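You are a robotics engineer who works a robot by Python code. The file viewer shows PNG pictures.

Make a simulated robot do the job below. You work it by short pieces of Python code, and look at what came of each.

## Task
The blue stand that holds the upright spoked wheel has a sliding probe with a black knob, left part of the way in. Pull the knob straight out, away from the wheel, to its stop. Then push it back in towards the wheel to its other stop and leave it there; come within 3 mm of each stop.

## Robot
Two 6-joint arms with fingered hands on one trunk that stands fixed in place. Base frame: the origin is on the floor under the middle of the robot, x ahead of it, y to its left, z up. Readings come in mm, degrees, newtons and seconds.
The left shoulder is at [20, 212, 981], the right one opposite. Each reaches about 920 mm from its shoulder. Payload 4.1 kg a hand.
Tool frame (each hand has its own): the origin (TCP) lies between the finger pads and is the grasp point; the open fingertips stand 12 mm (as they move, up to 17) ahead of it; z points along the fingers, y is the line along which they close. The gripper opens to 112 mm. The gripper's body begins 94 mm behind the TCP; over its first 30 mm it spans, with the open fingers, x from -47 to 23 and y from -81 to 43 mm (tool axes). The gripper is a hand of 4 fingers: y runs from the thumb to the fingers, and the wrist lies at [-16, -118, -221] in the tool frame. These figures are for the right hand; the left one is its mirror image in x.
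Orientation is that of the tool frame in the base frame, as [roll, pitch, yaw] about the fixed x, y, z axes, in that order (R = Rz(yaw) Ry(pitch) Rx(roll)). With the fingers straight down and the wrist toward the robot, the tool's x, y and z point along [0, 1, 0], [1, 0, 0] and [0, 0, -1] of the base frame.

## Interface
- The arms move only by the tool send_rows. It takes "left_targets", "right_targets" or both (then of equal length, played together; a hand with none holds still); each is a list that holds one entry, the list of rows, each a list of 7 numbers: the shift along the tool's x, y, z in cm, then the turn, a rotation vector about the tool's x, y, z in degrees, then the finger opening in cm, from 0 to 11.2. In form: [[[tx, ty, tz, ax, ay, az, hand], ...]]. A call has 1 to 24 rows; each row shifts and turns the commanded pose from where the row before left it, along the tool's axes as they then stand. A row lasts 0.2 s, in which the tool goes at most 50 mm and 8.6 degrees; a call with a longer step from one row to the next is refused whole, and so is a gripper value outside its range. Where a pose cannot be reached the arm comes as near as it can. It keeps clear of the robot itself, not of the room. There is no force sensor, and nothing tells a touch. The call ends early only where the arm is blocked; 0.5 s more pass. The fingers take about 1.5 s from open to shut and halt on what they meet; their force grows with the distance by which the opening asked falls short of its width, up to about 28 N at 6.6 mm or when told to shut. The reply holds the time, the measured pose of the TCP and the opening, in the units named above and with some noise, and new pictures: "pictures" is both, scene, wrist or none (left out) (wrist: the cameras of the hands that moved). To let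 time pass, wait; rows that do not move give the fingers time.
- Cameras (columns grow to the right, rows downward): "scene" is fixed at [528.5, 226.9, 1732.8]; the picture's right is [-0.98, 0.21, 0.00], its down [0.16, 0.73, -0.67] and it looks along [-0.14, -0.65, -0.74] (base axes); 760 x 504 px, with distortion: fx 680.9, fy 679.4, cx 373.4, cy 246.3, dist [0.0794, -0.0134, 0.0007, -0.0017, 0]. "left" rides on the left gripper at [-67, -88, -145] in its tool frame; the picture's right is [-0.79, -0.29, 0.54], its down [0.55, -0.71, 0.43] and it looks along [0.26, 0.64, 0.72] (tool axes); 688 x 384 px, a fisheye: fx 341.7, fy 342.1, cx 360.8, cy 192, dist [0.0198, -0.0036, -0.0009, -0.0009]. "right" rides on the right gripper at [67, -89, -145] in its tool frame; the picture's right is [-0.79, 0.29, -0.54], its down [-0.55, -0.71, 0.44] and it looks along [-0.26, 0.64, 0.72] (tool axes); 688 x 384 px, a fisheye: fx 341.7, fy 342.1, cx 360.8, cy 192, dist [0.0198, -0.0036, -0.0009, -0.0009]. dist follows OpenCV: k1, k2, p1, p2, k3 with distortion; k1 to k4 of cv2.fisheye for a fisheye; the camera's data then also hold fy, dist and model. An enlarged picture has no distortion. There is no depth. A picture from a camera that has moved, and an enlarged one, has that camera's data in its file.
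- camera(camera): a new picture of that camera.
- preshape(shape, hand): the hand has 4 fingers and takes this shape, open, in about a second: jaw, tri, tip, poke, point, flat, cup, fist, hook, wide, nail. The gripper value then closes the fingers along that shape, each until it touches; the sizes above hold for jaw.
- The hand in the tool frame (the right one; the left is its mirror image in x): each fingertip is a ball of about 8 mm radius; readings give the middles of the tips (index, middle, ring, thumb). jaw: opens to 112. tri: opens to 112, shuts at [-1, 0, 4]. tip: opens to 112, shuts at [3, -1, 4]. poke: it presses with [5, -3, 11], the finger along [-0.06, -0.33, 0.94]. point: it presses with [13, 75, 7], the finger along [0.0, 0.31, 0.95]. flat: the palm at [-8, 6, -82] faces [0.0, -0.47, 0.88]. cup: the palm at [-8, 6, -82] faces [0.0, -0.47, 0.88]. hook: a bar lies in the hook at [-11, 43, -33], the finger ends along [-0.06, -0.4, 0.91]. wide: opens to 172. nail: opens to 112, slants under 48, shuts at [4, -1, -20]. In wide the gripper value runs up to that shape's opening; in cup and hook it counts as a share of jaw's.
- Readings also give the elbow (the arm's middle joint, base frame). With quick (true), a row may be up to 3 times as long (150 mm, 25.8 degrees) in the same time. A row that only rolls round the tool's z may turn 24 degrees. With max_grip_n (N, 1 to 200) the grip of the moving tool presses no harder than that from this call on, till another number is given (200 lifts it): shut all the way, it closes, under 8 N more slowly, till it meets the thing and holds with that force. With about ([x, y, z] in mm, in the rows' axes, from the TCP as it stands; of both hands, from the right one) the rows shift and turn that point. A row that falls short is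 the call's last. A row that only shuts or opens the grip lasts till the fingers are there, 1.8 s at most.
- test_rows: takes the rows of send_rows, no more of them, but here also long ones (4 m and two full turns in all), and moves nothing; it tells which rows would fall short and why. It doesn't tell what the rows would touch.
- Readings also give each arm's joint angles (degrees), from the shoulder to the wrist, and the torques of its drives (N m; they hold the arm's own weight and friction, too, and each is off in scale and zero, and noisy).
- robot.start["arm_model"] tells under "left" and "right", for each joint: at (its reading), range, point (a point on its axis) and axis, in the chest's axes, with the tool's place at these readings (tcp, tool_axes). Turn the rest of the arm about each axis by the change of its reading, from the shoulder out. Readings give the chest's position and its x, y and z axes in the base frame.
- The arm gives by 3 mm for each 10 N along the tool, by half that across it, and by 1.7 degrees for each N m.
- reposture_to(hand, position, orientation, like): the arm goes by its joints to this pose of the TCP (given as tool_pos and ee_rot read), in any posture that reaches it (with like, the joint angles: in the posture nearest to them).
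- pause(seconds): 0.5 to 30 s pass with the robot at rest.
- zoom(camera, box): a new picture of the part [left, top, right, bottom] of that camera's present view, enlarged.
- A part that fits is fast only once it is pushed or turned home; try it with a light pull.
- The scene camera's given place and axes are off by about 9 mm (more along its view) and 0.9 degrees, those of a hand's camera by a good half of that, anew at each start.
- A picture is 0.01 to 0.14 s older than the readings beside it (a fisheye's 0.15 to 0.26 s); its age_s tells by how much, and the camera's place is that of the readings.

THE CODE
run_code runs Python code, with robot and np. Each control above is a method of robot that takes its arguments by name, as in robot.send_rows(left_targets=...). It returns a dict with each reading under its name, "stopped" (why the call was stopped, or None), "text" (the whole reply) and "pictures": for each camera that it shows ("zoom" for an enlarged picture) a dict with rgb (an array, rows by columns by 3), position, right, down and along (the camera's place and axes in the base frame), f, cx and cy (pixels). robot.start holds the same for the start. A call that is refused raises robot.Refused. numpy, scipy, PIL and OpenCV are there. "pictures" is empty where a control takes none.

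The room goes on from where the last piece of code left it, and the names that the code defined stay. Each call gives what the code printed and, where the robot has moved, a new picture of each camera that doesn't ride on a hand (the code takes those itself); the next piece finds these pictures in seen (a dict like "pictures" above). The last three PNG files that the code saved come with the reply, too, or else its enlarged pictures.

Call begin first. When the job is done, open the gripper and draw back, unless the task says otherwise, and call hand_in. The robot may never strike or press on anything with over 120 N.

Request:
begin()

```text
The code runs in /workdir/runs/start0.
time: 0.0
left_tool_pos: [321.9, -17.4, 1230.3]
left_ee_rot: [179.9, 0.1, 59.9]
left_finger_gap: 111.4
left_shape: jaw
left_fingertips: [[-11.4, 62.9, 3.9], [10.8, 64.0, 4.1], [33.9, 63.6, -0.2], [-0.1, -63.8, 2.3]]
left_joint angles: [-64.5, 6.5, 0.0, 92.3, -30.0, 68.8, 36.7]
left_joint torques: [-1.57, -3.42, 0.31, -6.33, -1.31, -0.79, 0.15]
left_elbow: [52.9, 272.0, 1348.7]
right_tool_pos: [306.0, -347.7, 1256.5]
right_ee_rot: [-180.0, -0.1, 59.9]
right_finger_gap: 111.4
right_shape: jaw
right_fingertips: [[11.4, 63.2, 3.6], [-11.4, 64.6, 4.1], [-34.2, 64.1, 0.1], [0.6, -64.6, 2.0]]
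right_joint angles: [-37.8, -16.6, 0.0, 96.5, -49.5, 92.5, 56.0]
right_joint torques: [-1.05, 2.19, -0.08, -6.42, -1.06, -0.5, 0.04]
right_elbow: [-35.5, -379.5, 1312.7]
chest position: [0.6, -0.3, 980.4]
chest axes: [[1.0, 0.0, 0.0], [0.0, 1.0, 0.0], [0.0, 0.0, 1.0]]
at 0 s; pictures: scene
```

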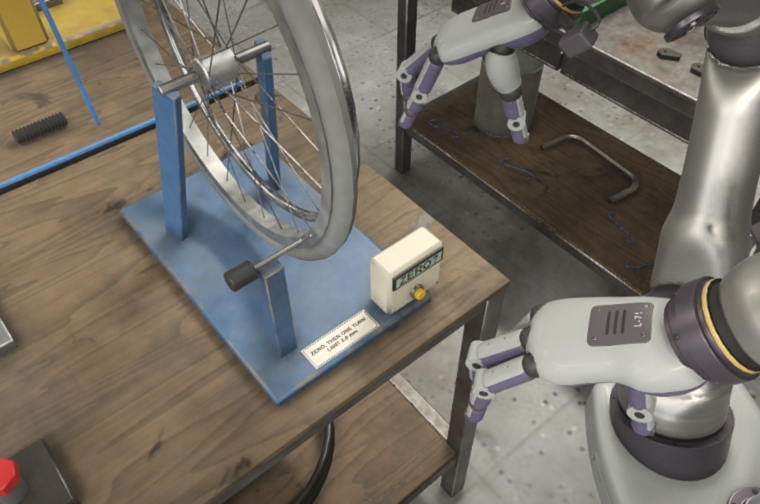

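```python
from PIL import Image
print(robot.start.keys())
print(robot.start['arm_model'])
p=robot.start['pictures']['scene']
print({k:v for k,v in p.items() if k!='rgb'})
z=robot.zoom(camera='scene',box=[200,200,360,320])
print(z['text'])
z0=z['pictures']['zoom']
print({k:v for k,v in z0.items() if k!='rgb'})
Image.fromarray(z0['rgb']).save('z0.png')
l=robot.camera(camera='left'); r=robot.camera(camera='right')
l0=l['pictures']['left'];r0=r['pictures']['right']
print({k:v for k,v in l0.items() if k!='rgb'})
Image.fromarray(l0['rgb']).save('l.png');Image.fromarray(r0['rgb']).save('r.png')
```

```text
dict_keys(['stopped', 'text', 'time', 'left_tool_pos', 'left_ee_rot', 'left_finger_gap', 'left_shape', 'left_fingertips', 'left_joint angles', 'left_joint torques', 'left_elbow', 'right_tool_pos', 'right_ee_rot', 'right_finger_gap', 'right_shape', 'right_fingertips', 'right_joint angles', 'right_joint torques', 'right_elbow', 'chest position', 'chest axes', 'pictures', 'arm_model'])
{'left': {'at': [-64.46, 6.47, 0.0, 92.33, -29.96, 68.76, 36.69], 'range': [[-129.0, 129.0], [-84.0, 118.0], [0.0, 0.0], [2.0, 147.0], [-164.0, 164.0], [-115.0, 115.0], [-172.0, 172.0]], 'point': [[20.0, 156.6, -151.4], [20.0, 211.9, 0.0], [25.4, 239.3, 108.1], [53.7, 271.2, 367.7], [94.3, 198.8, 417.7], [226.7, 57.4, 471.2], [263.1, 36.2, 415.3]], 'axis': [[0.0, 0.3429, 0.9394], [0.9023, 0.405, -0.1478], [0.0, 0.0, 0.0], [0.9023, 0.405, -0.1478], [-0.4261, 0.8901, -0.1621], [0.8146, 0.4554, 0.3592], [-0.5211, 0.3028, 0.798]], 'slides': [False, False, False, False, False, False, False], 'tcp': [320.8, -16.5, 249.9], 'tool_axes': [[0.5012, 0.8654, -0.0011], [0.8654, -0.5012, 0.0011], [0.0004, -0.0015, -1.0]]}, 'right': {'at': [-37.79, -16.58, 0.0, 96.52, -49.48, 92.49, 56.03], 'range': [[-129.0, 129.0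], [-84.0, 118.0], [0.0, 0.0], [2.0, 147.0], [-164.0, 164.0], [-115.0, 115.0], [-172.0, 172.0]], 'point': [[20.0, -156.6, -151.4], [20.0, -211.9, 0.0], [-5.2, -267.0, 93.8], [-36.4, -378.9, 329.9], [28.5, -349.3, 395.5], [195.4, -303.5, 497.5], [231.9, -324.6, 441.6]], 'axis': [[0.0, 0.3429, -0.9394], [-0.6128, 0.7424, 0.271], [0.0, 0.0, 0.0], [-0.6128, 0.7424, 0.271], [0.7782, 0.5069, 0.3708], [-0.2933, 0.8154, -0.4992], [0.5211, -0.3014, -0.7985]], 'slides': [False, False, False, False, False, False, False], 'tcp': [306.1, -348.4, 276.2], 'tool_axes': [[0.5008, 0.8656, 0.0001], [0.8656, -0.5008, 0.0002], [0.0002, 0.0, -1.0]]}}
{'position': array([ 528.5,  226.9, 1732.8]), 'right': array([-0.9772,  0.2122,  0.    ]), 'down': array([ 0.158 ,  0.7279, -0.6673]), 'along': array([-0.1416, -0.6521, -0.7448]), 'f': 680.9, 'cx': 373.4, 'cy': 246.3, 'fy': 679.4, 'dist': array([ 0.0794, -0.0134,  0.0007, -0.0017,  0.    ]), 'model': 'radial', 'age_s': 0.09}
4.20 times; it has an f, cx and cy of its own
{'position': array([ 528.5,  226.9, 1732.8]), 'right': array([-0.9772,  0.2122,  0.    ]), 'down': array([ 0.158 ,  0.7279, -0.6673]), 'along': array([-0.1416, -0.6521, -0.7448]), 'f': 2859.4, 'cx': 769.7, 'cy': 194.8, 'age_s': 0.09}
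{'position': array([ 211.3,  -29.7, 1376.3]), 'right': array([-0.645 , -0.5426, -0.5382]), 'down': array([-0.3367,  0.834 , -0.4373]), 'along': array([ 0.686 , -0.1009, -0.7205]), 'f': 341.7, 'cx': 360.8, 'cy': 192.0, 'fy': 342.1, 'dist': array([ 0.0198, -0.0036, -0.0009, -0.0009]), 'model': 'fisheye', 'age_s': 0.2}
at 0 s; pictures: z0.png, l.png, r.png
```

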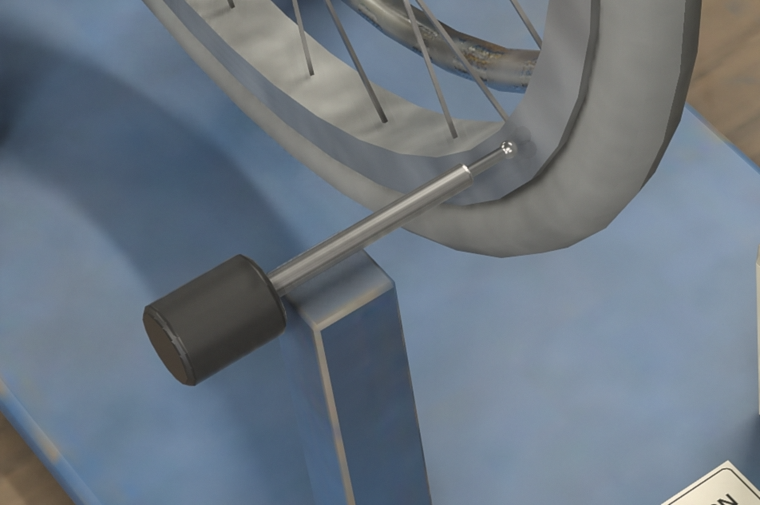

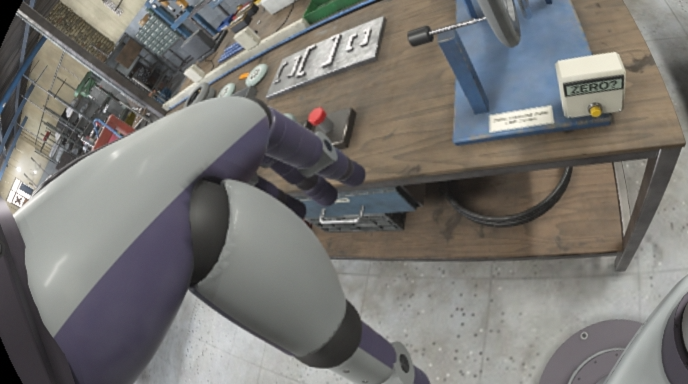

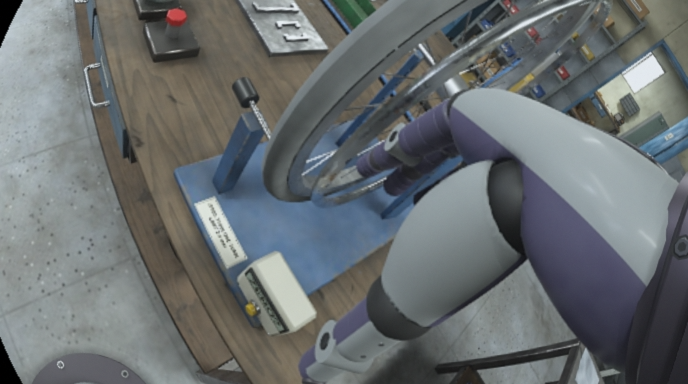

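```python
zl=robot.zoom(camera='left',box=[395,0,515,70])['pictures']['zoom']
zr=robot.zoom(camera='right',box=[200,65,330,165])['pictures']['zoom']
for q in (zl,zr): print({k:v for k,v in q.items() if k!='rgb'}, q['rgb'].shape)
Image.fromarray(zl['rgb']).save('zl.png');Image.fromarray(zr['rgb']).save('zr.png')
```

```text
{'position': array([ 211.3,  -29.7, 1376.3]), 'right': array([-0.645 , -0.5426, -0.5382]), 'down': array([-0.3367,  0.834 , -0.4373]), 'along': array([ 0.686 , -0.1009, -0.7205]), 'f': 1569.8, 'cx': -164.3, 'cy': 1166.2, 'age_s': 0.2} (688, 688, 3)
{'position': array([ 263. , -245.4, 1400.6]), 'right': array([-0.1489, -0.8288,  0.5394]), 'down': array([-0.8913, -0.1238, -0.4362]), 'along': array([ 0.4283, -0.5457, -0.7203]), 'f': 1558.6, 'cx': 829.2, 'cy': 732.4, 'age_s': 0.179} (688, 688, 3)
at 0 s; pictures: zl.png, zr.png
```

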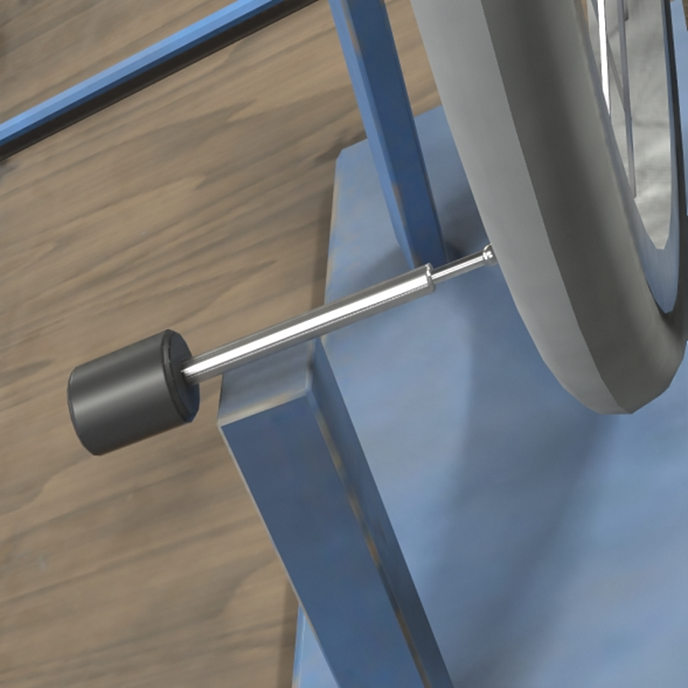

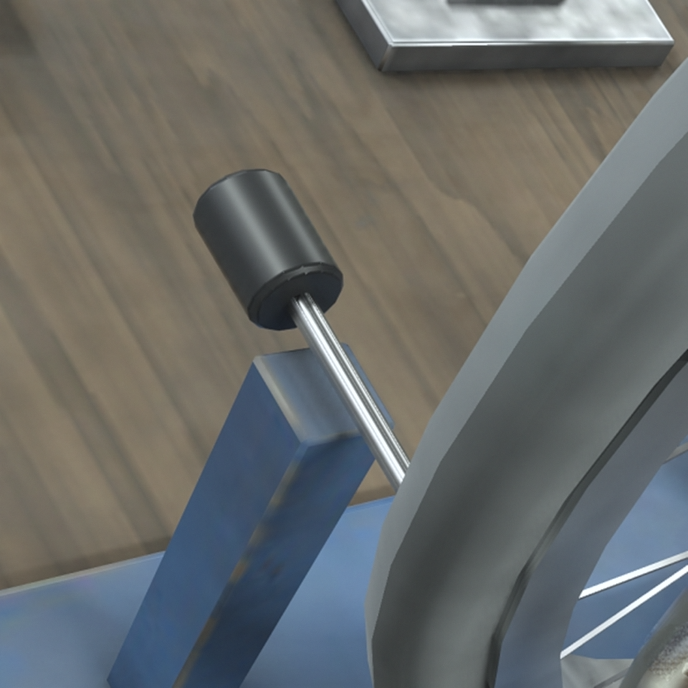

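```python
import cv2
from scipy.spatial.transform import Rotation as Rot
np.set_printoptions(precision=2,suppress=True)
def ray(c,u,v):
    if 'dist' in c:
        K=np.array([[c['f'],0,c['cx']],[0,c['fy'],c['cy']],[0,0,1]])
        pt=np.array([[[u,v]]],float)
        if c['model']=='fisheye': x,y=cv2.fisheye.undistortPoints(pt,K,np.array(c['dist']))[0,0]
        else: x,y=cv2.undistortPoints(pt,K,np.array(c['dist']))[0,0]
    else: x,y=(u-c['cx'])/c['f'],(v-c['cy'])/c['f']
    d=x*c['right']+y*c['down']+c['along']
    return np.array(c['position']),d/np.linalg.norm(d)
def tri(*obs):
    A=np.zeros((3,3));b=np.zeros(3);rs=[ray(*o) for o in obs]
    for o,d in rs:
        M=np.eye(3)-np.outer(d,d);A+=M;b+=M@o
    P=np.linalg.solve(A,b)
    return P,np.array([np.linalg.norm(np.cross(P-o,d)) for o,d in rs])
def proj(c,P):
    q=np.array(P,float)-c['position'];x,y,z=q@c['right'],q@c['down'],q@c['along']
    if 'dist' in c:
        K=np.array([[c['f'],0,c['cx']],[0,c['fy'],c['cy']],[0,0,1]])
        if c['model']=='fisheye': return cv2.fisheye.projectPoints(np.array([[[x,y,z]]]),np.zeros(3),np.zeros(3),K,np.array(c['dist']))[0][0,0]
        return cv2.projectPoints(np.array([[[x,y,z]]]),np.zeros(3),np.zeros(3),K,np.array(c['dist']))[0][0,0]
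    return np.array([c['cx']+c['f']*x/z,c['cy']+c['f']*y/z])
def onz(c,u,v,z):
    o,d=ray(c,u,v);return o+d*(z-o[2])/d[2]
print('knob',tri((z0,214,320),(zl,133,392),(zr,268,249)))
print('knob lr',tri((zl,133,392),(zr,268,249)))
print('knob sl',tri((z0,214,320),(zl,133,392)))
print('step',tri((z0,467,177),(zl,430,278)))
print('ball',tri((z0,508,149),(zl,490,255)))
print('post near-knob corner',tri((z0,318,330),(zl,219,424),(zr,256,358)))
print('post near-wheel corner',tri((z0,394,284),(zl,309,392),(zr,303,444)))
s0=robot.start['pictures']['scene']
print('base corner',tri((s0,278,401),(l0,453,141),(r0,175,168)))
print('yellow',tri((s0,420,293),(l0,596,111),(r0,251,309)))
print('red',tri((s0,5,470),(l0,317,115),(r0,177,16)))
```

```text
knob (array([ 574.77, -333.  , 1077.32]), array([0.53, 2.79, 2.42]))
knob lr (array([ 572.1, -331.6, 1079.5]), array([2.5, 2.5]))
knob sl (array([ 575.54, -336.57, 1073.49]), array([0.03, 0.03]))
step (array([ 493.68, -377.19, 1074.02]), array([0.04, 0.04]))
ball (array([ 479.55, -385.43, 1074.  ]), array([0.57, 0.57]))
post near-knob corner (array([ 545.87, -332.38, 1066.14]), array([0.07, 2.83, 2.83]))
post near-wheel corner (array([ 521.11, -344.75, 1066.4 ]), array([0.39, 3.21, 3.02]))
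base corner (array([ 558.14, -263.95,  883.41]), array([1.24, 3.39, 4.53]))
yellow (array([ 325.66, -383.64,  911.69]), array([2.38, 4.73, 6.98]))
red (array([ 871.23, -203.44,  951.2 ]), array([2.6 , 2.64, 0.95]))
at 0 s; pictures: none, as the robot has not moved
```

```python
def ang(P,Q): d=Q-P; return np.degrees(np.arctan2(d[1],d[0]))
print('rod scene',ang(onz(z0,508,149,1075),onz(z0,275,283,1075)))
print('rod left',ang(onz(zl,490,255,1075),onz(zl,186,372,1075)))
print('rod right',ang(onz(zr,404,475,1075),onz(zr,301,305,1075)))
print('base front scene',ang(onz(s0,430,298,883),onz(s0,278,401,883)))
print('base side scene',ang(onz(s0,278,401,883),onz(s0,121,211,883)))
print('base front left',ang(onz(l0,612,121,883),onz(l0,453,141,883)))
print('base front right',ang(onz(r0,244,321,883),onz(r0,175,168,883)))
th=np.radians(27.5);a=np.array([np.cos(th),np.sin(th),0]);b=np.array([np.sin(th),-np.cos(th),0]);K0=np.array([574.5,-334.5,1075.5])
def st(P): d=P-K0;return np.array([d@a,d@b,d[2]])
for uv in [(180,240),(187,236),(167,232),(121,211),(278,401),(281,356)]: print(uv,st(onz(s0,*uv,883)))
def onplane(c,u,v,P,n):
    o,d=ray(c,u,v);return o+d*((P-o)@n)/(d@n)
for aa in (-115,-125,-135):
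    print(aa,st(onplane(s0,217,68,K0+aa*a,a)))
zz=robot.zoom(camera='scene',box=[100,0,460,300])['pictures']['zoom']
Image.fromarray(zz['rgb']).save('zz.png')
```

```text
rod scene 27.198262652162924
rod left 26.98102422522518
rod right 28.74393496024414
base front scene 26.811239565303804
base side scene -62.72156957151343
base front left 26.575591154225304
base front right 25.331764191380984
(180, 240) [ -28.26  284.53 -192.5 ]
(187, 236) [ -41.75  285.23 -192.5 ]
(167, 232) [ -20.67  314.76 -192.5 ]
(121, 211) [  15.42  409.72 -192.5 ]
(278, 401) [  17.28  -71.01 -192.5 ]
(281, 356) [ -27.22  -13.23 -192.5 ]
-115 [-115.    197.05  150.41]
-125 [-125.    218.54  135.21]
-135 [-135.    240.02  120.01]
at 0 s; pictures: zz.png
```

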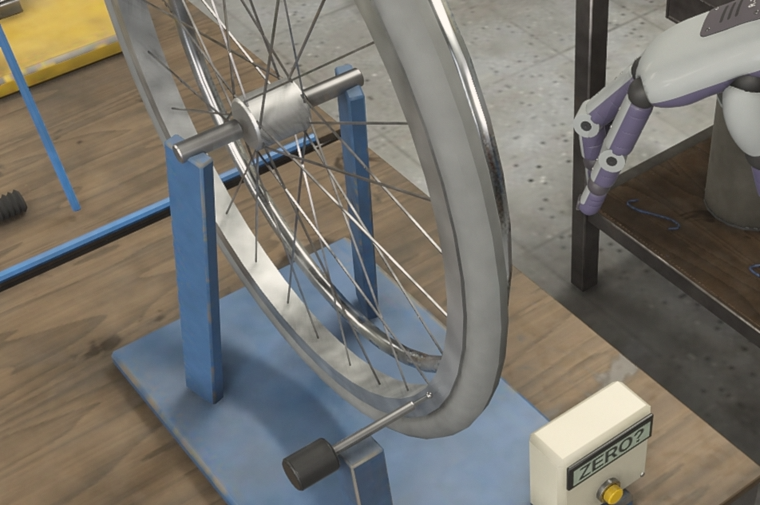

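```python
th=np.radians(27.0);a=np.array([np.cos(th),np.sin(th),0]);b=np.array([np.sin(th),-np.cos(th),0]);up=np.array([0,0,1.])
Rg=np.column_stack([a,b,-up])
def pose(r,h='left'): return np.array(r[h+'_tool_pos'],float),Rot.from_euler('xyz',r[h+'_ee_rot'],degrees=True).as_matrix()
def mkrows(P0,R0,P1,R1,g,step=30,astep=6,n=None):
    rv=Rot.from_matrix(R0.T@R1).as_rotvec()
    if n is None: n=int(max(1,np.ceil(np.linalg.norm(P1-P0)/step),np.ceil(np.degrees(np.linalg.norm(rv))/astep)))
    rows=[];R=R0.copy()
    for i in range(n):
        t=R.T@((P1-P0)/n)/10
        rows.append([float(x) for x in (*t,*np.degrees(rv/n),g)])
        R=R@Rot.from_rotvec(rv/n).as_matrix()
    return rows
Pc,Rc=pose(robot.start)
H=K0+up*110
rows=mkrows(Pc,Rc,H,Rg,11.2)
more=mkrows(H,Rg,K0,Rg,11.2,n=2)+mkrows(K0,Rg,K0+60*a,Rg,11.2,n=2)
print(len(rows))
print(robot.test_rows(left_targets=[rows+more])['text'])
r=robot.preshape(shape='tri',hand='left');print(r['text'])
```

```text
14
left hand would fall short: row 9, 10, 11, 12, 13, 14, 15, 16, 17, 18 (row 9: the arm is stretched; short by 29.0 mm and 2.0 degrees; no clear posture reaches the last pose from here)
left fingertips at the last pose, as now bent (base frame): [[645.0, -368.0, 1071.0], [666.0, -358.0, 1071.0], [686.0, -348.0, 1075.0], [598.0, -249.0, 1073.0]]
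time: 0.9
left_tool_pos: [321.9, -17.4, 1230.3]
left_ee_rot: [179.9, 0.1, 59.9]
left_finger_gap: 111.7
left_shape: tri
left_fingertips: [[-11.4, 62.9, 3.9], [10.8, 64.0, 4.1], [28.2, -17.7, -37.4], [-0.1, -63.8, 2.3]]
left_joint angles: [-64.5, 6.5, 0.0, 92.3, -30.0, 68.8, 36.7]
left_joint torques: [-1.65, -3.14, 0.35, -6.38, -1.28, -0.77, 0.15]
left_elbow: [52.9, 272.0, 1348.7]
right_tool_pos: [306.0, -347.7, 1256.5]
right_ee_rot: [-180.0, -0.1, 59.9]
right_finger_gap: 111.4
right_shape: jaw
right_fingertips: [[11.4, 63.2, 3.6], [-11.4, 64.6, 4.1], [-34.2, 64.1, 0.1], [0.6, -64.6, 2.0]]
right_joint angles: [-37.8, -16.6, 0.0, 96.5, -49.5, 92.5, 56.0]
right_joint torques: [-1.04, 2.19, 0.01, -6.57, -1.07, -0.49, 0.05]
right_elbow: [-35.5, -379.5, 1312.7]
chest position: [0.6, -0.3, 980.4]
chest axes: [[1.0, 0.0, 0.0], [0.0, 1.0, 0.0], [0.0, 0.0, 1.0]]
at 1 s; pictures: scene
```

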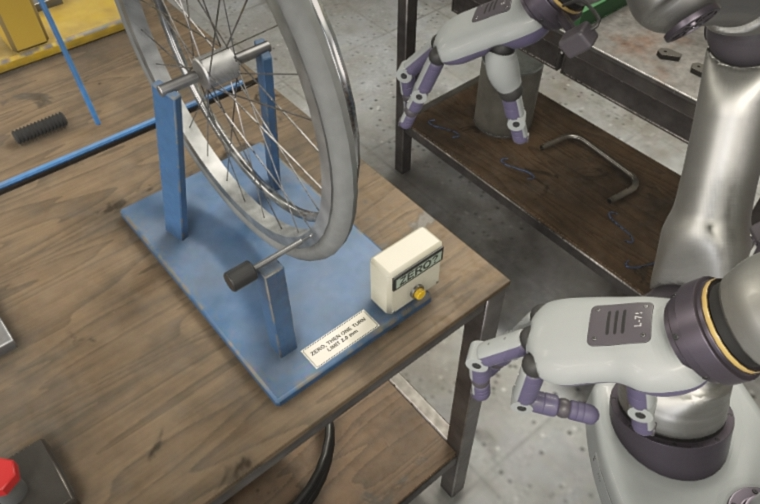

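```python
def Rt(phi):
    p=np.radians(phi);return np.column_stack([a,b*np.cos(p)+up*np.sin(p),-up*np.cos(p)+b*np.sin(p)])
for phi in (20,30,40,50,60):
    R=Rt(phi);H=K0-R[:,2]*90
    rows=mkrows(Pc,Rc,H,R,7)
    more=mkrows(H,R,K0,R,7,n=2)+mkrows(K0,R,K0+80*a,R,7,n=4)
    print(phi,len(rows),robot.test_rows(left_targets=[rows+more])['text'])
```

```text
20 13 left hand would fall short: row 13, 18, 19 (row 13: the arm is stretched; short by 26.0 mm and 3.0 degrees; no clear posture reaches the last pose from here; it does with the tool turned by [-10.0, -27.0, 7.0] degrees about the base axes)
left fingertips at the last pose, as now bent (base frame): [[661.0, -357.0, 1093.0], [682.0, -347.0, 1094.0], [656.0, -258.0, 1104.0], [618.0, -244.0, 1052.0]]
30 13 left hand would fall short: row 19 (row 19: the arm is stretched; short by 17.0 mm and 0.0 degrees; another posture of the arm reaches the last pose)
left fingertips at the last pose, as now bent (base frame): [[660.0, -353.0, 1103.0], [681.0, -343.0, 1104.0], [654.0, -254.0, 1098.0], [620.0, -248.0, 1042.0]]
40 12 every row is in reach
left fingertips at the last pose, as now bent (base frame): [[657.0, -348.0, 1113.0], [678.0, -338.0, 1114.0], [653.0, -251.0, 1092.0], [623.0, -254.0, 1033.0]]
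50 12 left hand would fall short: row 7, 8, 9, 10, 11, 12, 13, 14 (row 7: the arm can't take that pose from this posture; short by 6.0 mm and 1.0 degrees; another posture of the arm reaches the last pose)
left fingertips at the last pose, as now bent (base frame): [[654.0, -341.0, 1121.0], [675.0, -332.0, 1122.0], [652.0, -249.0, 1086.0], [627.0, -262.0, 1025.0]]
60 12 left hand would fall short: row 6, 7, 8, 9, 10, 11, 12, 13, 14, 15, 16, 17 (row 6: the arm can't take that pose from this posture; short by 7.0 mm and 1.0 degrees; another posture of the arm reaches the last pose)
left fingertips at the last pose, as now bent (base frame): [[650.0, -334.0, 1128.0], [671.0, -324.0, 1129.0], [651.0, -248.0, 1079.0], [631.0, -270.0, 1019.0]]
at 1 s; pictures: scene
```

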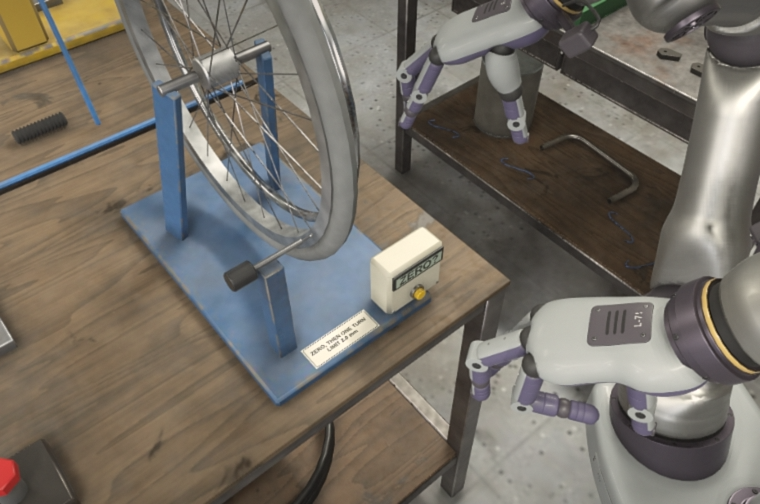

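```python
RG=Rt(40);H=K0-RG[:,2]*90
def show(r,h='left'):
    P,R=pose(r,h)
    print('t',r['time'],'stopped',r['stopped'],'pos',P,'st',st(P),'rot err',np.degrees(Rot.from_matrix(RG.T@R).as_rotvec()),'gap',r[h+'_finger_gap'])
    print(' tips',r[h+'_fingertips'],'\n q',r[h+'_joint angles'],'\n tq',r[h+'_joint torques'])
def goL(P1,R1,g,step=30,n=None,hold=0,**kw):
    global Pc,Rc
    rows=mkrows(Pc,Rc,P1,R1,g,step=step,n=n)+[[0,0,0,0,0,0,g]]*hold
    r=robot.send_rows(left_targets=[rows],**kw)
    Pc,Rc=np.array(P1,float),R1.copy()
    show(r);return r
r=goL(H,RG,7.0,step=20)
print(r['text'])
robot.pause(seconds=0.5)
l1=robot.camera(camera='left')['pictures']['left'];r1=robot.camera(camera='right')['pictures']['right']
Image.fromarray(l1['rgb']).save('l.png');Image.fromarray(r1['rgb']).save('r.png')
print(proj(l1,K0))
```

```text
t 5.0 stopped None pos [ 546.9 -282.2 1145.9] st [ -0.85 -59.13  70.4 ] rot err [ 0.1   0.27 -0.17] gap 69.3
 tips [[-9.8, 43.0, 3.9], [11.1, 43.1, 4.3], [26.8, -22.0, -44.9], [0.1, -44.2, 3.1]] 
 q [-43.7, 45.5, 0.0, 61.5, 42.3, 19.3, -59.1] 
 tq [-4.23, -16.82, 0.05, -7.01, 0.0, -0.78, 0.16]
time: 5.0
left_tool_pos: [546.9, -282.2, 1145.9]
left_ee_rot: [140.1, -0.1, 27.3]
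left_finger_gap: 69.3
left_shape: tri
left_fingertips: [[-9.8, 43.0, 3.9], [11.1, 43.1, 4.3], [26.8, -22.0, -44.9], [0.1, -44.2, 3.1]]
left_joint angles: [-43.7, 45.5, 0.0, 61.5, 42.3, 19.3, -59.1]
left_joint torques: [-4.23, -16.82, 0.05, -7.01, 0.0, -0.78, 0.16]
left_elbow: [231.5, 104.4, 1269.3]
right_tool_pos: [305.9, -347.6, 1256.5]
right_ee_rot: [-180.0, -0.1, 59.9]
right_finger_gap: 111.5
right_shape: jaw
right_fingertips: [[11.4, 63.2, 3.6], [-11.4, 64.6, 4.1], [-34.2, 64.1, 0.1], [0.6, -64.6, 2.0]]
right_joint angles: [-37.8, -16.6, 0.0, 96.6, -49.5, 92.5, 56.0]
right_joint torques: [-0.63, 2.56, -0.1, -6.93, -1.0, -0.5, 0.02]
right_elbow: [-35.5, -379.5, 1312.7]
left joints allow a turn about the tool's z of: [40.0, -10.0]
chest position: [0.6, -0.3, 980.4]
chest axes: [[1.0, 0.0, 0.0], [0.0, 1.0, 0.0], [0.0, 0.0, 1.0]]
[426.89 294.71]
at 6 s; pictures: scene, l.png, r.png
```

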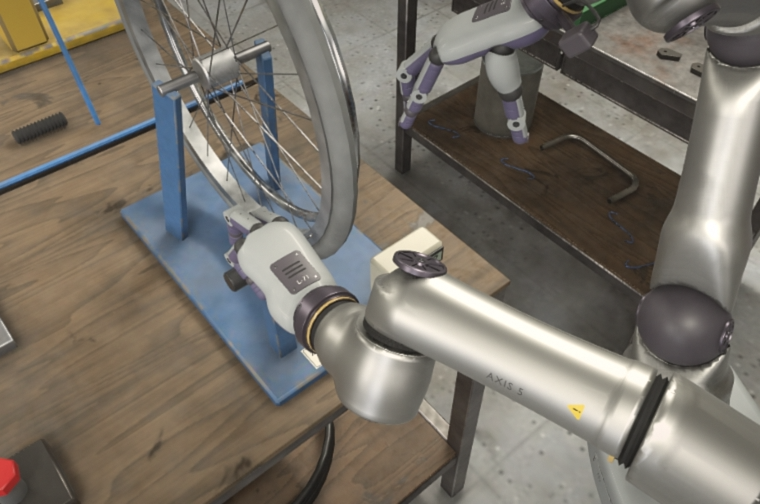

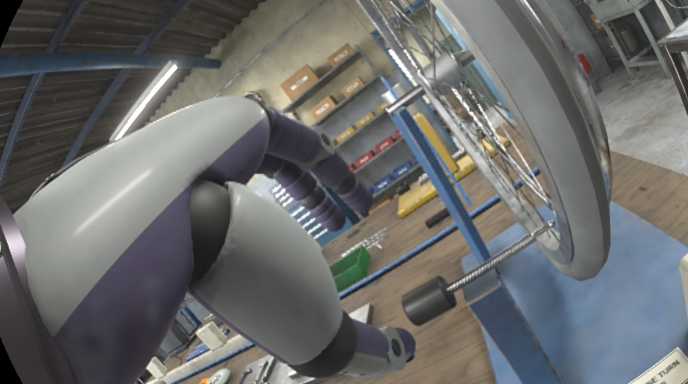

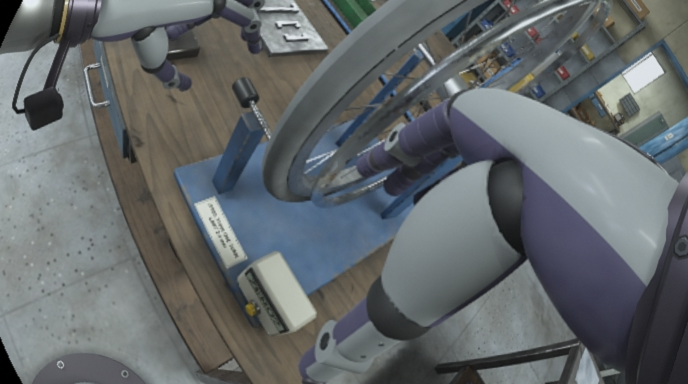

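```python
zl1=robot.zoom(camera='left',box=[390,170,590,370])['pictures']['zoom']
zr1=robot.zoom(camera='right',box=[150,0,300,150])['pictures']['zoom']
rr=robot.pause(seconds=0.5);show(rr)
P,R=pose(rr)
def mark(c,pts,name):
    im=c['rgb'].copy()
    for q in pts:
        u,v=proj(c,q);cv2.drawMarker(im,(int(round(u)),int(round(v))),(255,0,0),cv2.MARKER_CROSS,10,1)
    Image.fromarray(im).save(name)
tips=[P+R@np.array(t) for t in rr['left_fingertips']]
mark(zl1,[K0,K0+16*a,K0-16*a,K0-108*a]+tips,'zl.png');mark(zr1,[K0,K0+16*a,K0-16*a]+tips,'zr.png')
```

```text
t 6.0 stopped None pos [ 547.9 -282.7 1145.2] st [ -0.18 -58.23  69.7 ] rot err [ 0.1   0.33 -0.24] gap 69.3
 tips [[-9.8, 43.0, 3.9], [11.1, 43.1, 4.3], [26.8, -22.0, -44.9], [0.1, -44.2, 3.1]] 
 q [-43.6, 45.6, 0.0, 61.3, 42.3, 19.4, -59.0] 
 tq [-4.62, -16.59, 0.38, -7.03, -0.08, -0.72, 0.17]
at 6 s; pictures: scene, zl.png, zr.png
```

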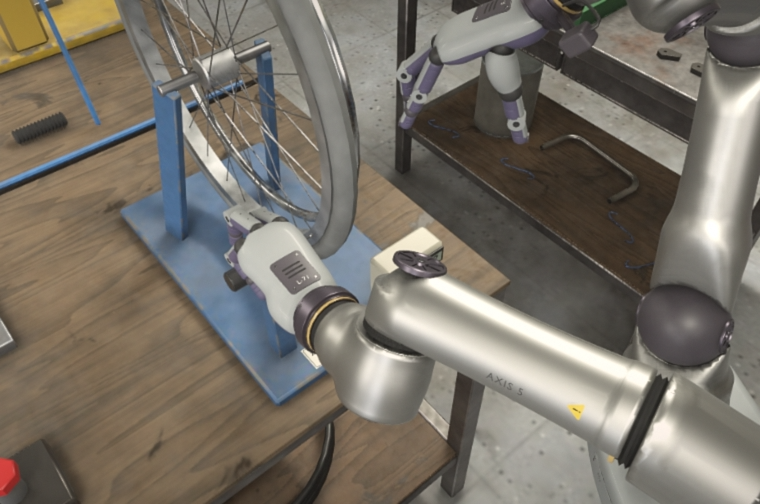

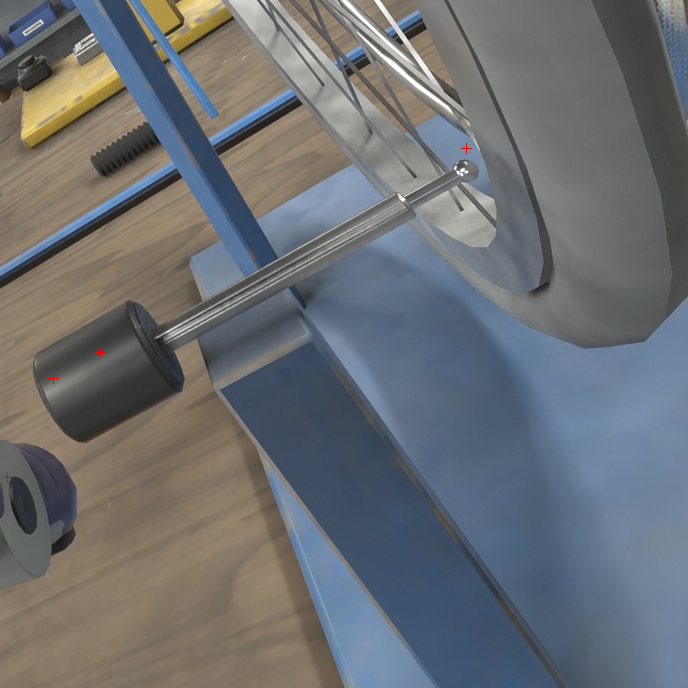

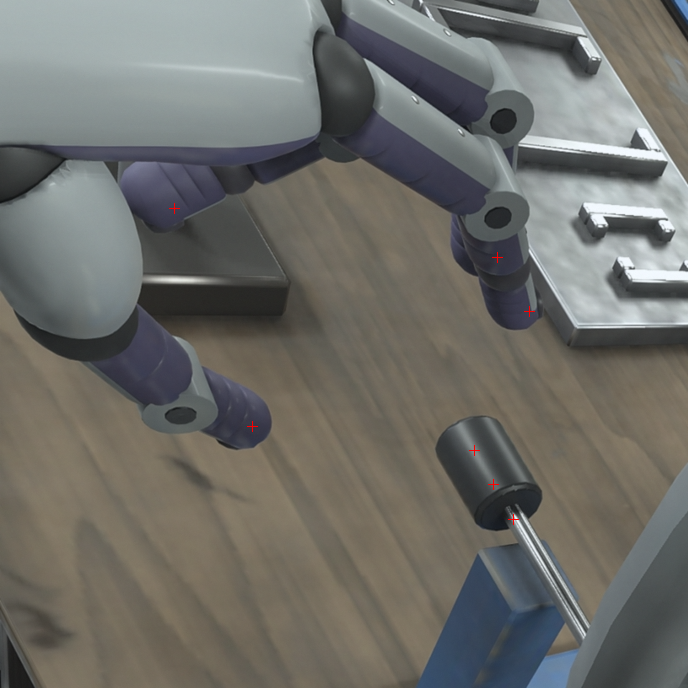

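```python
print(tri((zl,133,392),(zl1,107,370),(zr,268,249),(z0,214,320)))
print([proj(zr1,t) for t in tips],[proj(zl1,t) for t in tips])
tips1=tips
r=goL(K0-RG[:,2]*40+4*a-2*up,RG,7.0,step=15,hold=2)
rr=robot.pause(seconds=0.5);show(rr);P,R=pose(rr)
tips2=[P+R@np.array(t) for t in rr['left_fingertips']]
zl2=robot.zoom(camera='left',box=[300,130,580,384])['pictures']['zoom']
zr2=robot.zoom(camera='right',box=[180,20,300,140])['pictures']['zoom']
Image.fromarray(zl2['rgb']).save('zl.png');Image.fromarray(zr2['rgb']).save('zr.png')
print([proj(zr2,t) for t in tips2],[proj(zl2,t) for t in tips2],proj(zl2,K0),proj(zr2,K0))
```

```text
(array([ 575.55, -333.67, 1074.42]), array([2.25, 3.99, 3.8 , 1.58]))
[array([528.67, 311.39]), array([496.71, 257.17]), array([174.21, 207.7 ]), array([251.64, 425.91])] [array([-84.44,  92.7 ]), array([-150.9 ,  139.91]), array([-316.7 ,  379.34]), array([  7.22, 477.04])]
t 7.3 stopped None pos [ 565.3 -308.2 1102.9] st [  3.74 -27.61  27.4 ] rot err [ 0.1   0.33 -0.24] gap 69.3
 tips [[-9.8, 43.0, 3.9], [11.1, 43.1, 4.3], [26.8, -22.0, -44.9], [0.1, -44.2, 3.1]] 
 q [-42.7, 52.2, 0.0, 56.6, 47.7, 18.7, -65.1] 
 tq [-5.31, -18.62, 0.14, -6.78, 0.08, -0.64, 0.12]
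t 7.8 stopped None pos [ 565.1 -308.1 1103.1] st [  3.61 -27.79  27.6 ] rot err [ 0.1   0.33 -0.24] gap 69.3
 tips [[-9.8, 43.0, 3.9], [11.1, 43.1, 4.3], [26.8, -22.0, -44.9], [0.1, -44.2, 3.1]] 
 q [-42.7, 52.2, 0.0, 56.7, 47.8, 18.7, -65.1] 
 tq [-4.96, -18.39, 0.28, -6.98, 0.02, -0.57, 0.18]
[array([522.91, 348.99]), array([485.14, 284.62]), array([124.86, 247.  ]), array([200.47, 484.04])] [array([127.08, 185.16]), array([ 76.56, 220.91]), array([-47.87, 405.67]), array([197.78, 478.95])] [207.71 331.94] [426.48 465.94]
at 8 s; pictures: scene, zl.png, zr.png
```

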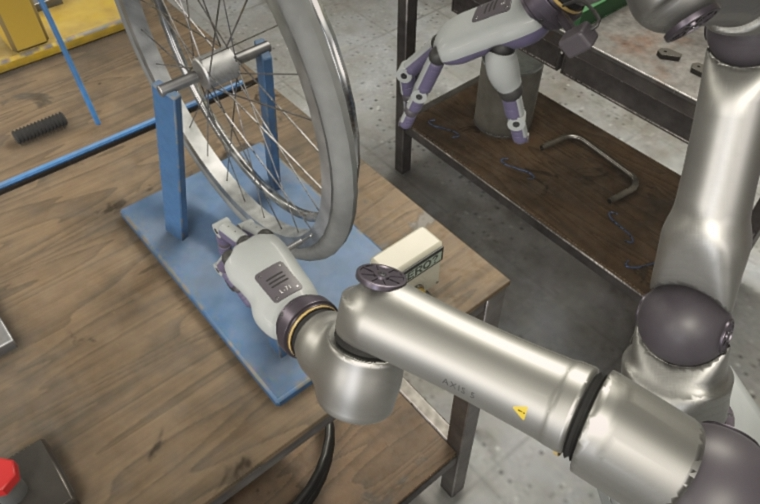

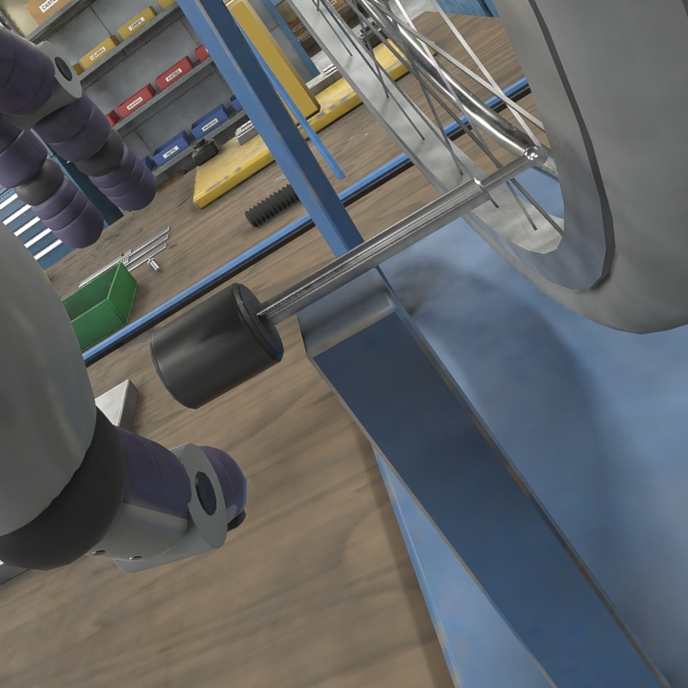

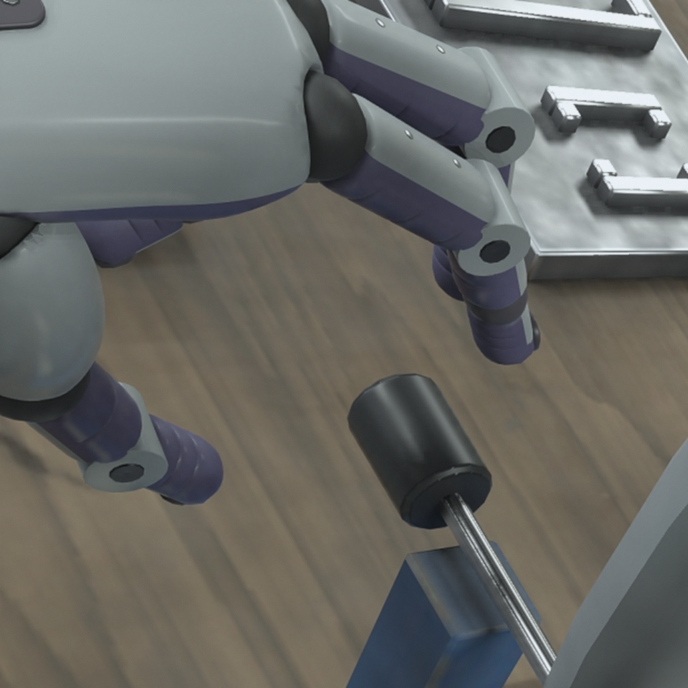

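```python
from scipy.optimize import least_squares
def adj(c,x):
    M=np.column_stack([c['right'],c['down'],c['along']]);d=dict(c)
    d['position']=np.array(c['position'])+M@x[:3];M2=M@Rot.from_rotvec(np.radians(x[3:])).as_matrix()
    d['right'],d['down'],d['along']=M2.T;return d
pts={'knob':[(z0,0,214,320),(zl,1,133,392),(zr,2,268,249),(zl1,1,107,370),(zl2,1,215,346),(zr2,2,420,451)],
'ball':[(z0,0,508,149),(zl1,1,466,170),(zl2,1,536,155)],
'step':[(z0,0,467,177),(zl,1,430,278),(zl1,1,404,206),(zl2,1,479,189)],
'A':[(z0,0,318,330),(zl,1,219,424),(zr,2,256,358),(zl1,1,217,390),(zl2,1,311,359),(zr2,2,407,555)],
'B':[(z0,0,394,284),(zl,1,309,392),(zr,2,303,444),(zl1,1,314,341),(zl2,1,396,310),(zr2,2,452,639)],
'base':[(s0,0,278,401),(l0,1,453,141),(r0,2,175,168)],
'yellow':[(s0,0,420,293),(l0,1,596,111),(r0,2,251,309)]}
known=[(tips2[0],zr2,2,507,334),(tips2[3],zr2,2,193,474),(tips1[0],zr1,2,513,303),(tips1[3],zr1,2,247,421),(tips2[0],zl2,1,131,186),(tips2[1],zl2,1,78,222)]
names=list(pts)
x0=np.concatenate([np.zeros(18)]+[tri(*[(o[0],o[2],o[3]) for o in pts[n]])[0] for n in names])
def res(x):
    out=list(x[:18]/np.array([6]*3+[.6]*3+([3.5]*3+[.35]*3)*2))
    for i,n in enumerate(names):
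        X=x[18+3*i:21+3*i]
        for c,k,u,v in pts[n]:
            o,d=ray(adj(c,x[6*k:6*k+6]),u,v);out+=list(np.cross(X-o,d)/(0.7 if i<5 else 2.5))
    for X,c,k,u,v in known:
        o,d=ray(adj(c,x[6*k:6*k+6]),u,v);out+=list(np.cross(X-o,d)/1.2)
    return np.array(out)
sol=least_squares(res,x0);X=sol.x
print(sol.cost,X[:18].reshape(3,6))
W={n:X[18+3*i:21+3*i] for i,n in enumerate(names)}
for n in names: print(n,W[n],st(W[n]))
print(ang(W['ball'],W['knob']),ang(W['step'],W['knob']))
```

```text
11.495794189986551 [[-1.28  0.71  1.79 -0.12 -0.27  0.09]
 [-2.23  0.29  6.32  0.13  0.13 -0.13]
 [ 3.32  1.98 -2.86 -0.36  0.01  0.2 ]]
knob [ 580.69 -337.27 1070.58] [ 4.26  5.28 -4.92]
ball [ 484.97 -386.09 1071.39] [-103.19    5.32   -4.11]
step [ 499.34 -377.42 1071.56] [-86.45   4.12  -3.94]
A [ 551.75 -336.65 1058.94] [-21.24  -8.41 -16.56]
B [ 526.72 -349.15 1059.  ] [-49.23  -8.64 -16.5 ]
base [ 563.62 -267.01  874.69] [  20.94  -65.08 -200.81]
yellow [ 328.08 -389.34  900.97] [-244.46  -63.01 -174.53]
27.018405591110582 26.265277349066977
at 8 s; pictures: none, as the robot has not moved
```

```python
K1=W['knob'].copy()
G=K1-4*RG[:,2]+1*a
r=goL(G,RG,5.0,step=10,hold=2)
rr=robot.pause(seconds=0.5);show(rr);P,R=pose(rr)
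def views(tag=''):
    L=robot.zoom(camera='left',box=[320,130,600,384])['pictures']['zoom']
    Rr=robot.zoom(camera='right',box=[195,45,295,145])['pictures']['zoom']
    S=robot.zoom(camera='scene',box=[220,195,350,295])['pictures']['zoom']
    Image.fromarray(L['rgb']).save('zl.png');Image.fromarray(Rr['rgb']).save('zr.png');Image.fromarray(S['rgb']).save('zs.png')
    return L,Rr,S
V0=views()
```

```text
t 9.5 stopped None pos [ 581.3 -333.3 1071.7] st [ 6.6   2.02 -3.8 ] rot err [ 0.1   0.33 -0.24] gap 50.6
 tips [[-8.4, 32.7, 3.7], [11.3, 32.8, 4.6], [26.7, -21.3, -44.5], [0.1, -34.2, 2.9]] 
 q [-42.6, 58.5, 0.0, 50.7, 48.8, 18.5, -66.3] 
 tq [-5.08, -19.81, 0.01, -6.8, 0.12, -0.54, 0.16]
t 10.0 stopped None pos [ 581.2 -333.2 1071.7] st [ 6.56  1.88 -3.8 ] rot err [ 0.1   0.33 -0.24] gap 50.6
 tips [[-8.4, 32.7, 3.7], [11.3, 32.8, 4.6], [26.7, -21.3, -44.5], [0.1, -34.2, 2.9]] 
 q [-42.6, 58.5, 0.0, 50.7, 48.8, 18.5, -66.3] 
 tq [-5.26, -19.47, 0.47, -6.99, 0.03, -0.53, 0.18]
at 10 s; pictures: scene, zl.png, zr.png, zs.png
```

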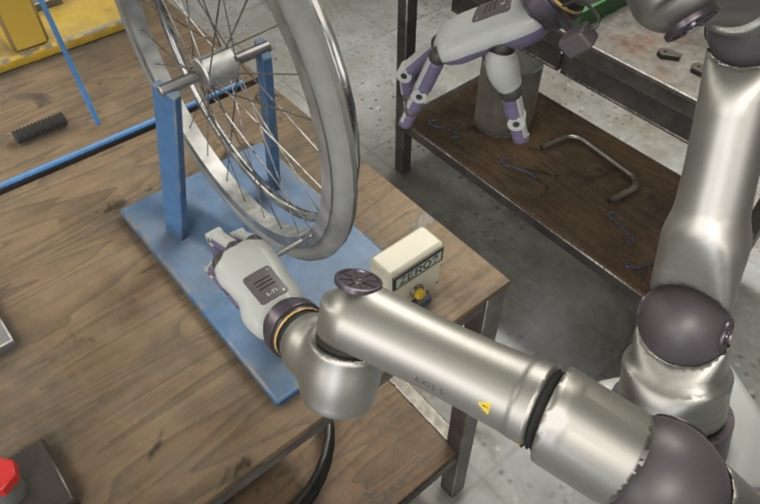

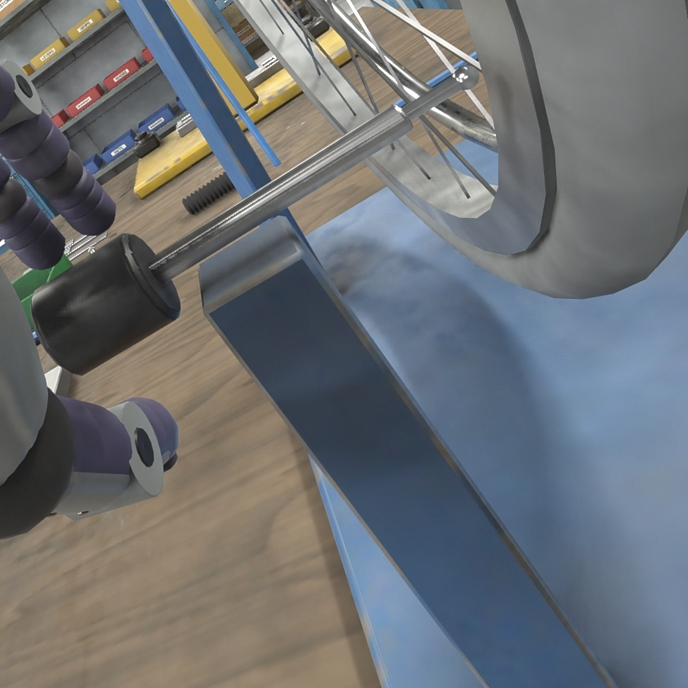

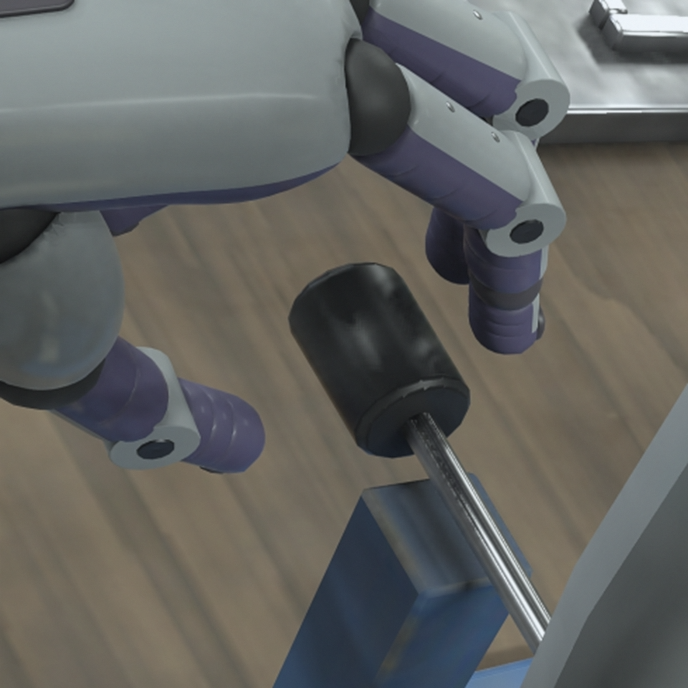

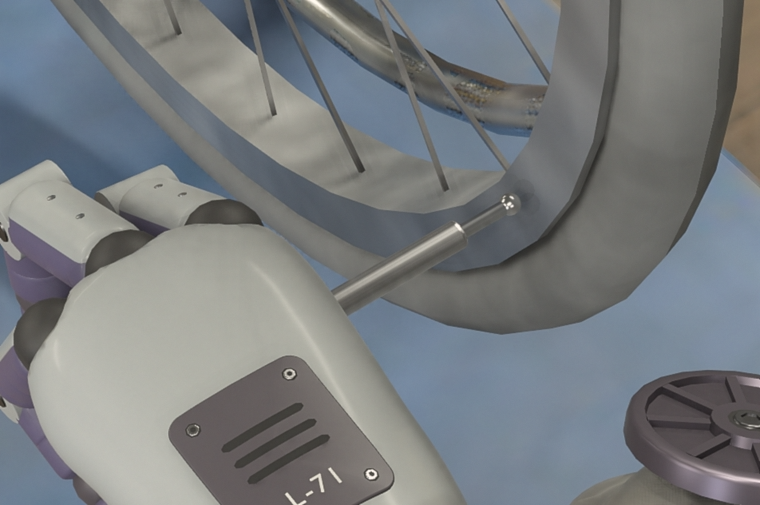

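```python
cs,cl,cr=X[:6],X[6:12],X[12:18]
L,Rr=adj(V0[0],cl),adj(V0[1],cr)
for n,ul,ur in [('knob',(104,304),(379,360)),('index',(88,207),(503,320)),('middle',(38,243),(458,250)),('thumb',(148,428),(232,435))]:
    Q,e=tri((L,*ul),(Rr,*ur));print(n,R.T@(Q-P),e)
print(R.T@(K1-P),proj(L,K1),proj(Rr,K1))
tips=[P+R@np.array(t) for t in rr['left_fingertips']]
mark(L,tips+[K1,K1+15*a,K1-15*a],'zl.png');mark(Rr,tips+[K1,K1+15*a,K1-15*a],'zr.png')
```

```text
knob [-2.48  1.43  3.78] [0.63 0.63]
index [-10.51  30.28  -0.04] [0.16 0.16]
middle [ 9.41 29.63  0.02] [0.25 0.25]
thumb [ -2.87 -35.06   1.19] [1.06 1.06]
[-2.33  1.88  3.03] [ 99.46 302.39] [380.17 359.91]
at 10 s; pictures: zl.png, zr.png
```

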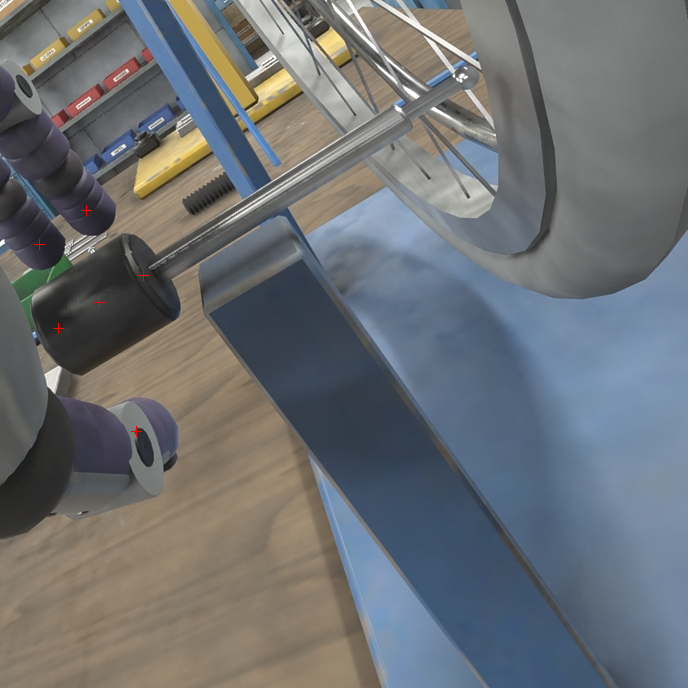

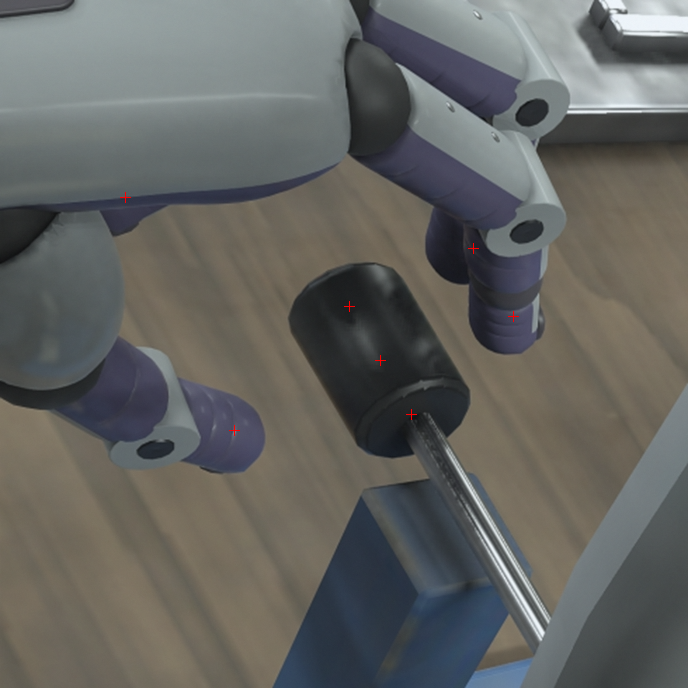

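```python
G=G+RG@np.array([-1.0,3.0,2.5])
r=goL(G,RG,5.0,n=1,hold=2)
r=goL(G,RG,3.4,n=1,hold=1,max_grip_n=12)
r=goL(G,RG,0.0,n=1,hold=3,max_grip_n=12)
rr=robot.pause(seconds=0.5);show(rr);P,R=pose(rr);Pg=P.copy()
V1=views()
```

```text
t 10.8 stopped None pos [ 582.  -337.5 1073.1] st [ 5.32  6.08 -2.4 ] rot err [ 0.1   0.33 -0.24] gap 50.6
 tips [[-8.4, 32.7, 3.7], [11.3, 32.8, 4.6], [26.7, -21.3, -44.5], [0.1, -34.2, 2.9]] 
 q [-42.9, 59.1, 0.0, 49.8, 47.4, 18.6, -64.7] 
 tq [-5.32, -19.67, 0.38, -6.78, 0.07, -0.65, 0.13]
t 12.3 stopped None pos [ 582.1 -337.4 1073.1] st [ 5.46  6.03 -2.4 ] rot err [ 0.1   0.33 -0.24] gap 34.7
 tips [[-7.6, 24.9, 4.9], [11.4, 25.5, 2.7], [27.1, -21.6, -46.4], [0.3, -26.3, 1.7]] 
 q [-42.9, 59.1, 0.0, 49.8, 47.4, 18.6, -64.7] 
 tq [-5.27, -19.35, 0.48, -7.06, -0.02, -0.56, 0.17]
t 14.0 stopped None pos [ 582.3 -337.9 1073.1] st [ 5.41  6.57 -2.4 ] rot err [ 0.    0.27 -0.17] gap 24.4
 tips [[-7.9, 20.4, 4.2], [10.9, 19.9, 4.3], [27.4, -24.8, -61.4], [0.5, -20.5, 3.5]] 
 q [-42.9, 59.1, 0.0, 49.6, 47.6, 18.6, -64.9] 
 tq [-4.79, -19.2, 0.22, -6.94, -0.05, -0.41, 0.14]
t 14.5 stopped None pos [ 582.3 -337.9 1073.1] st [ 5.41  6.57 -2.4 ] rot err [ 0.    0.27 -0.17] gap 24.4
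 tips [[-7.9, 20.4, 4.2], [10.9, 19.9, 4.3], [27.4, -23.7, -61.9], [0.5, -20.5, 3.5]] 
 q [-42.9, 59.1, 0.0, 49.6, 47.6, 18.6, -64.9] 
 tq [-4.86, -19.52, 0.22, -6.81, -0.11, -0.48, 0.21]
at 15 s; pictures: scene, zl.png, zr.png, zs.png
```

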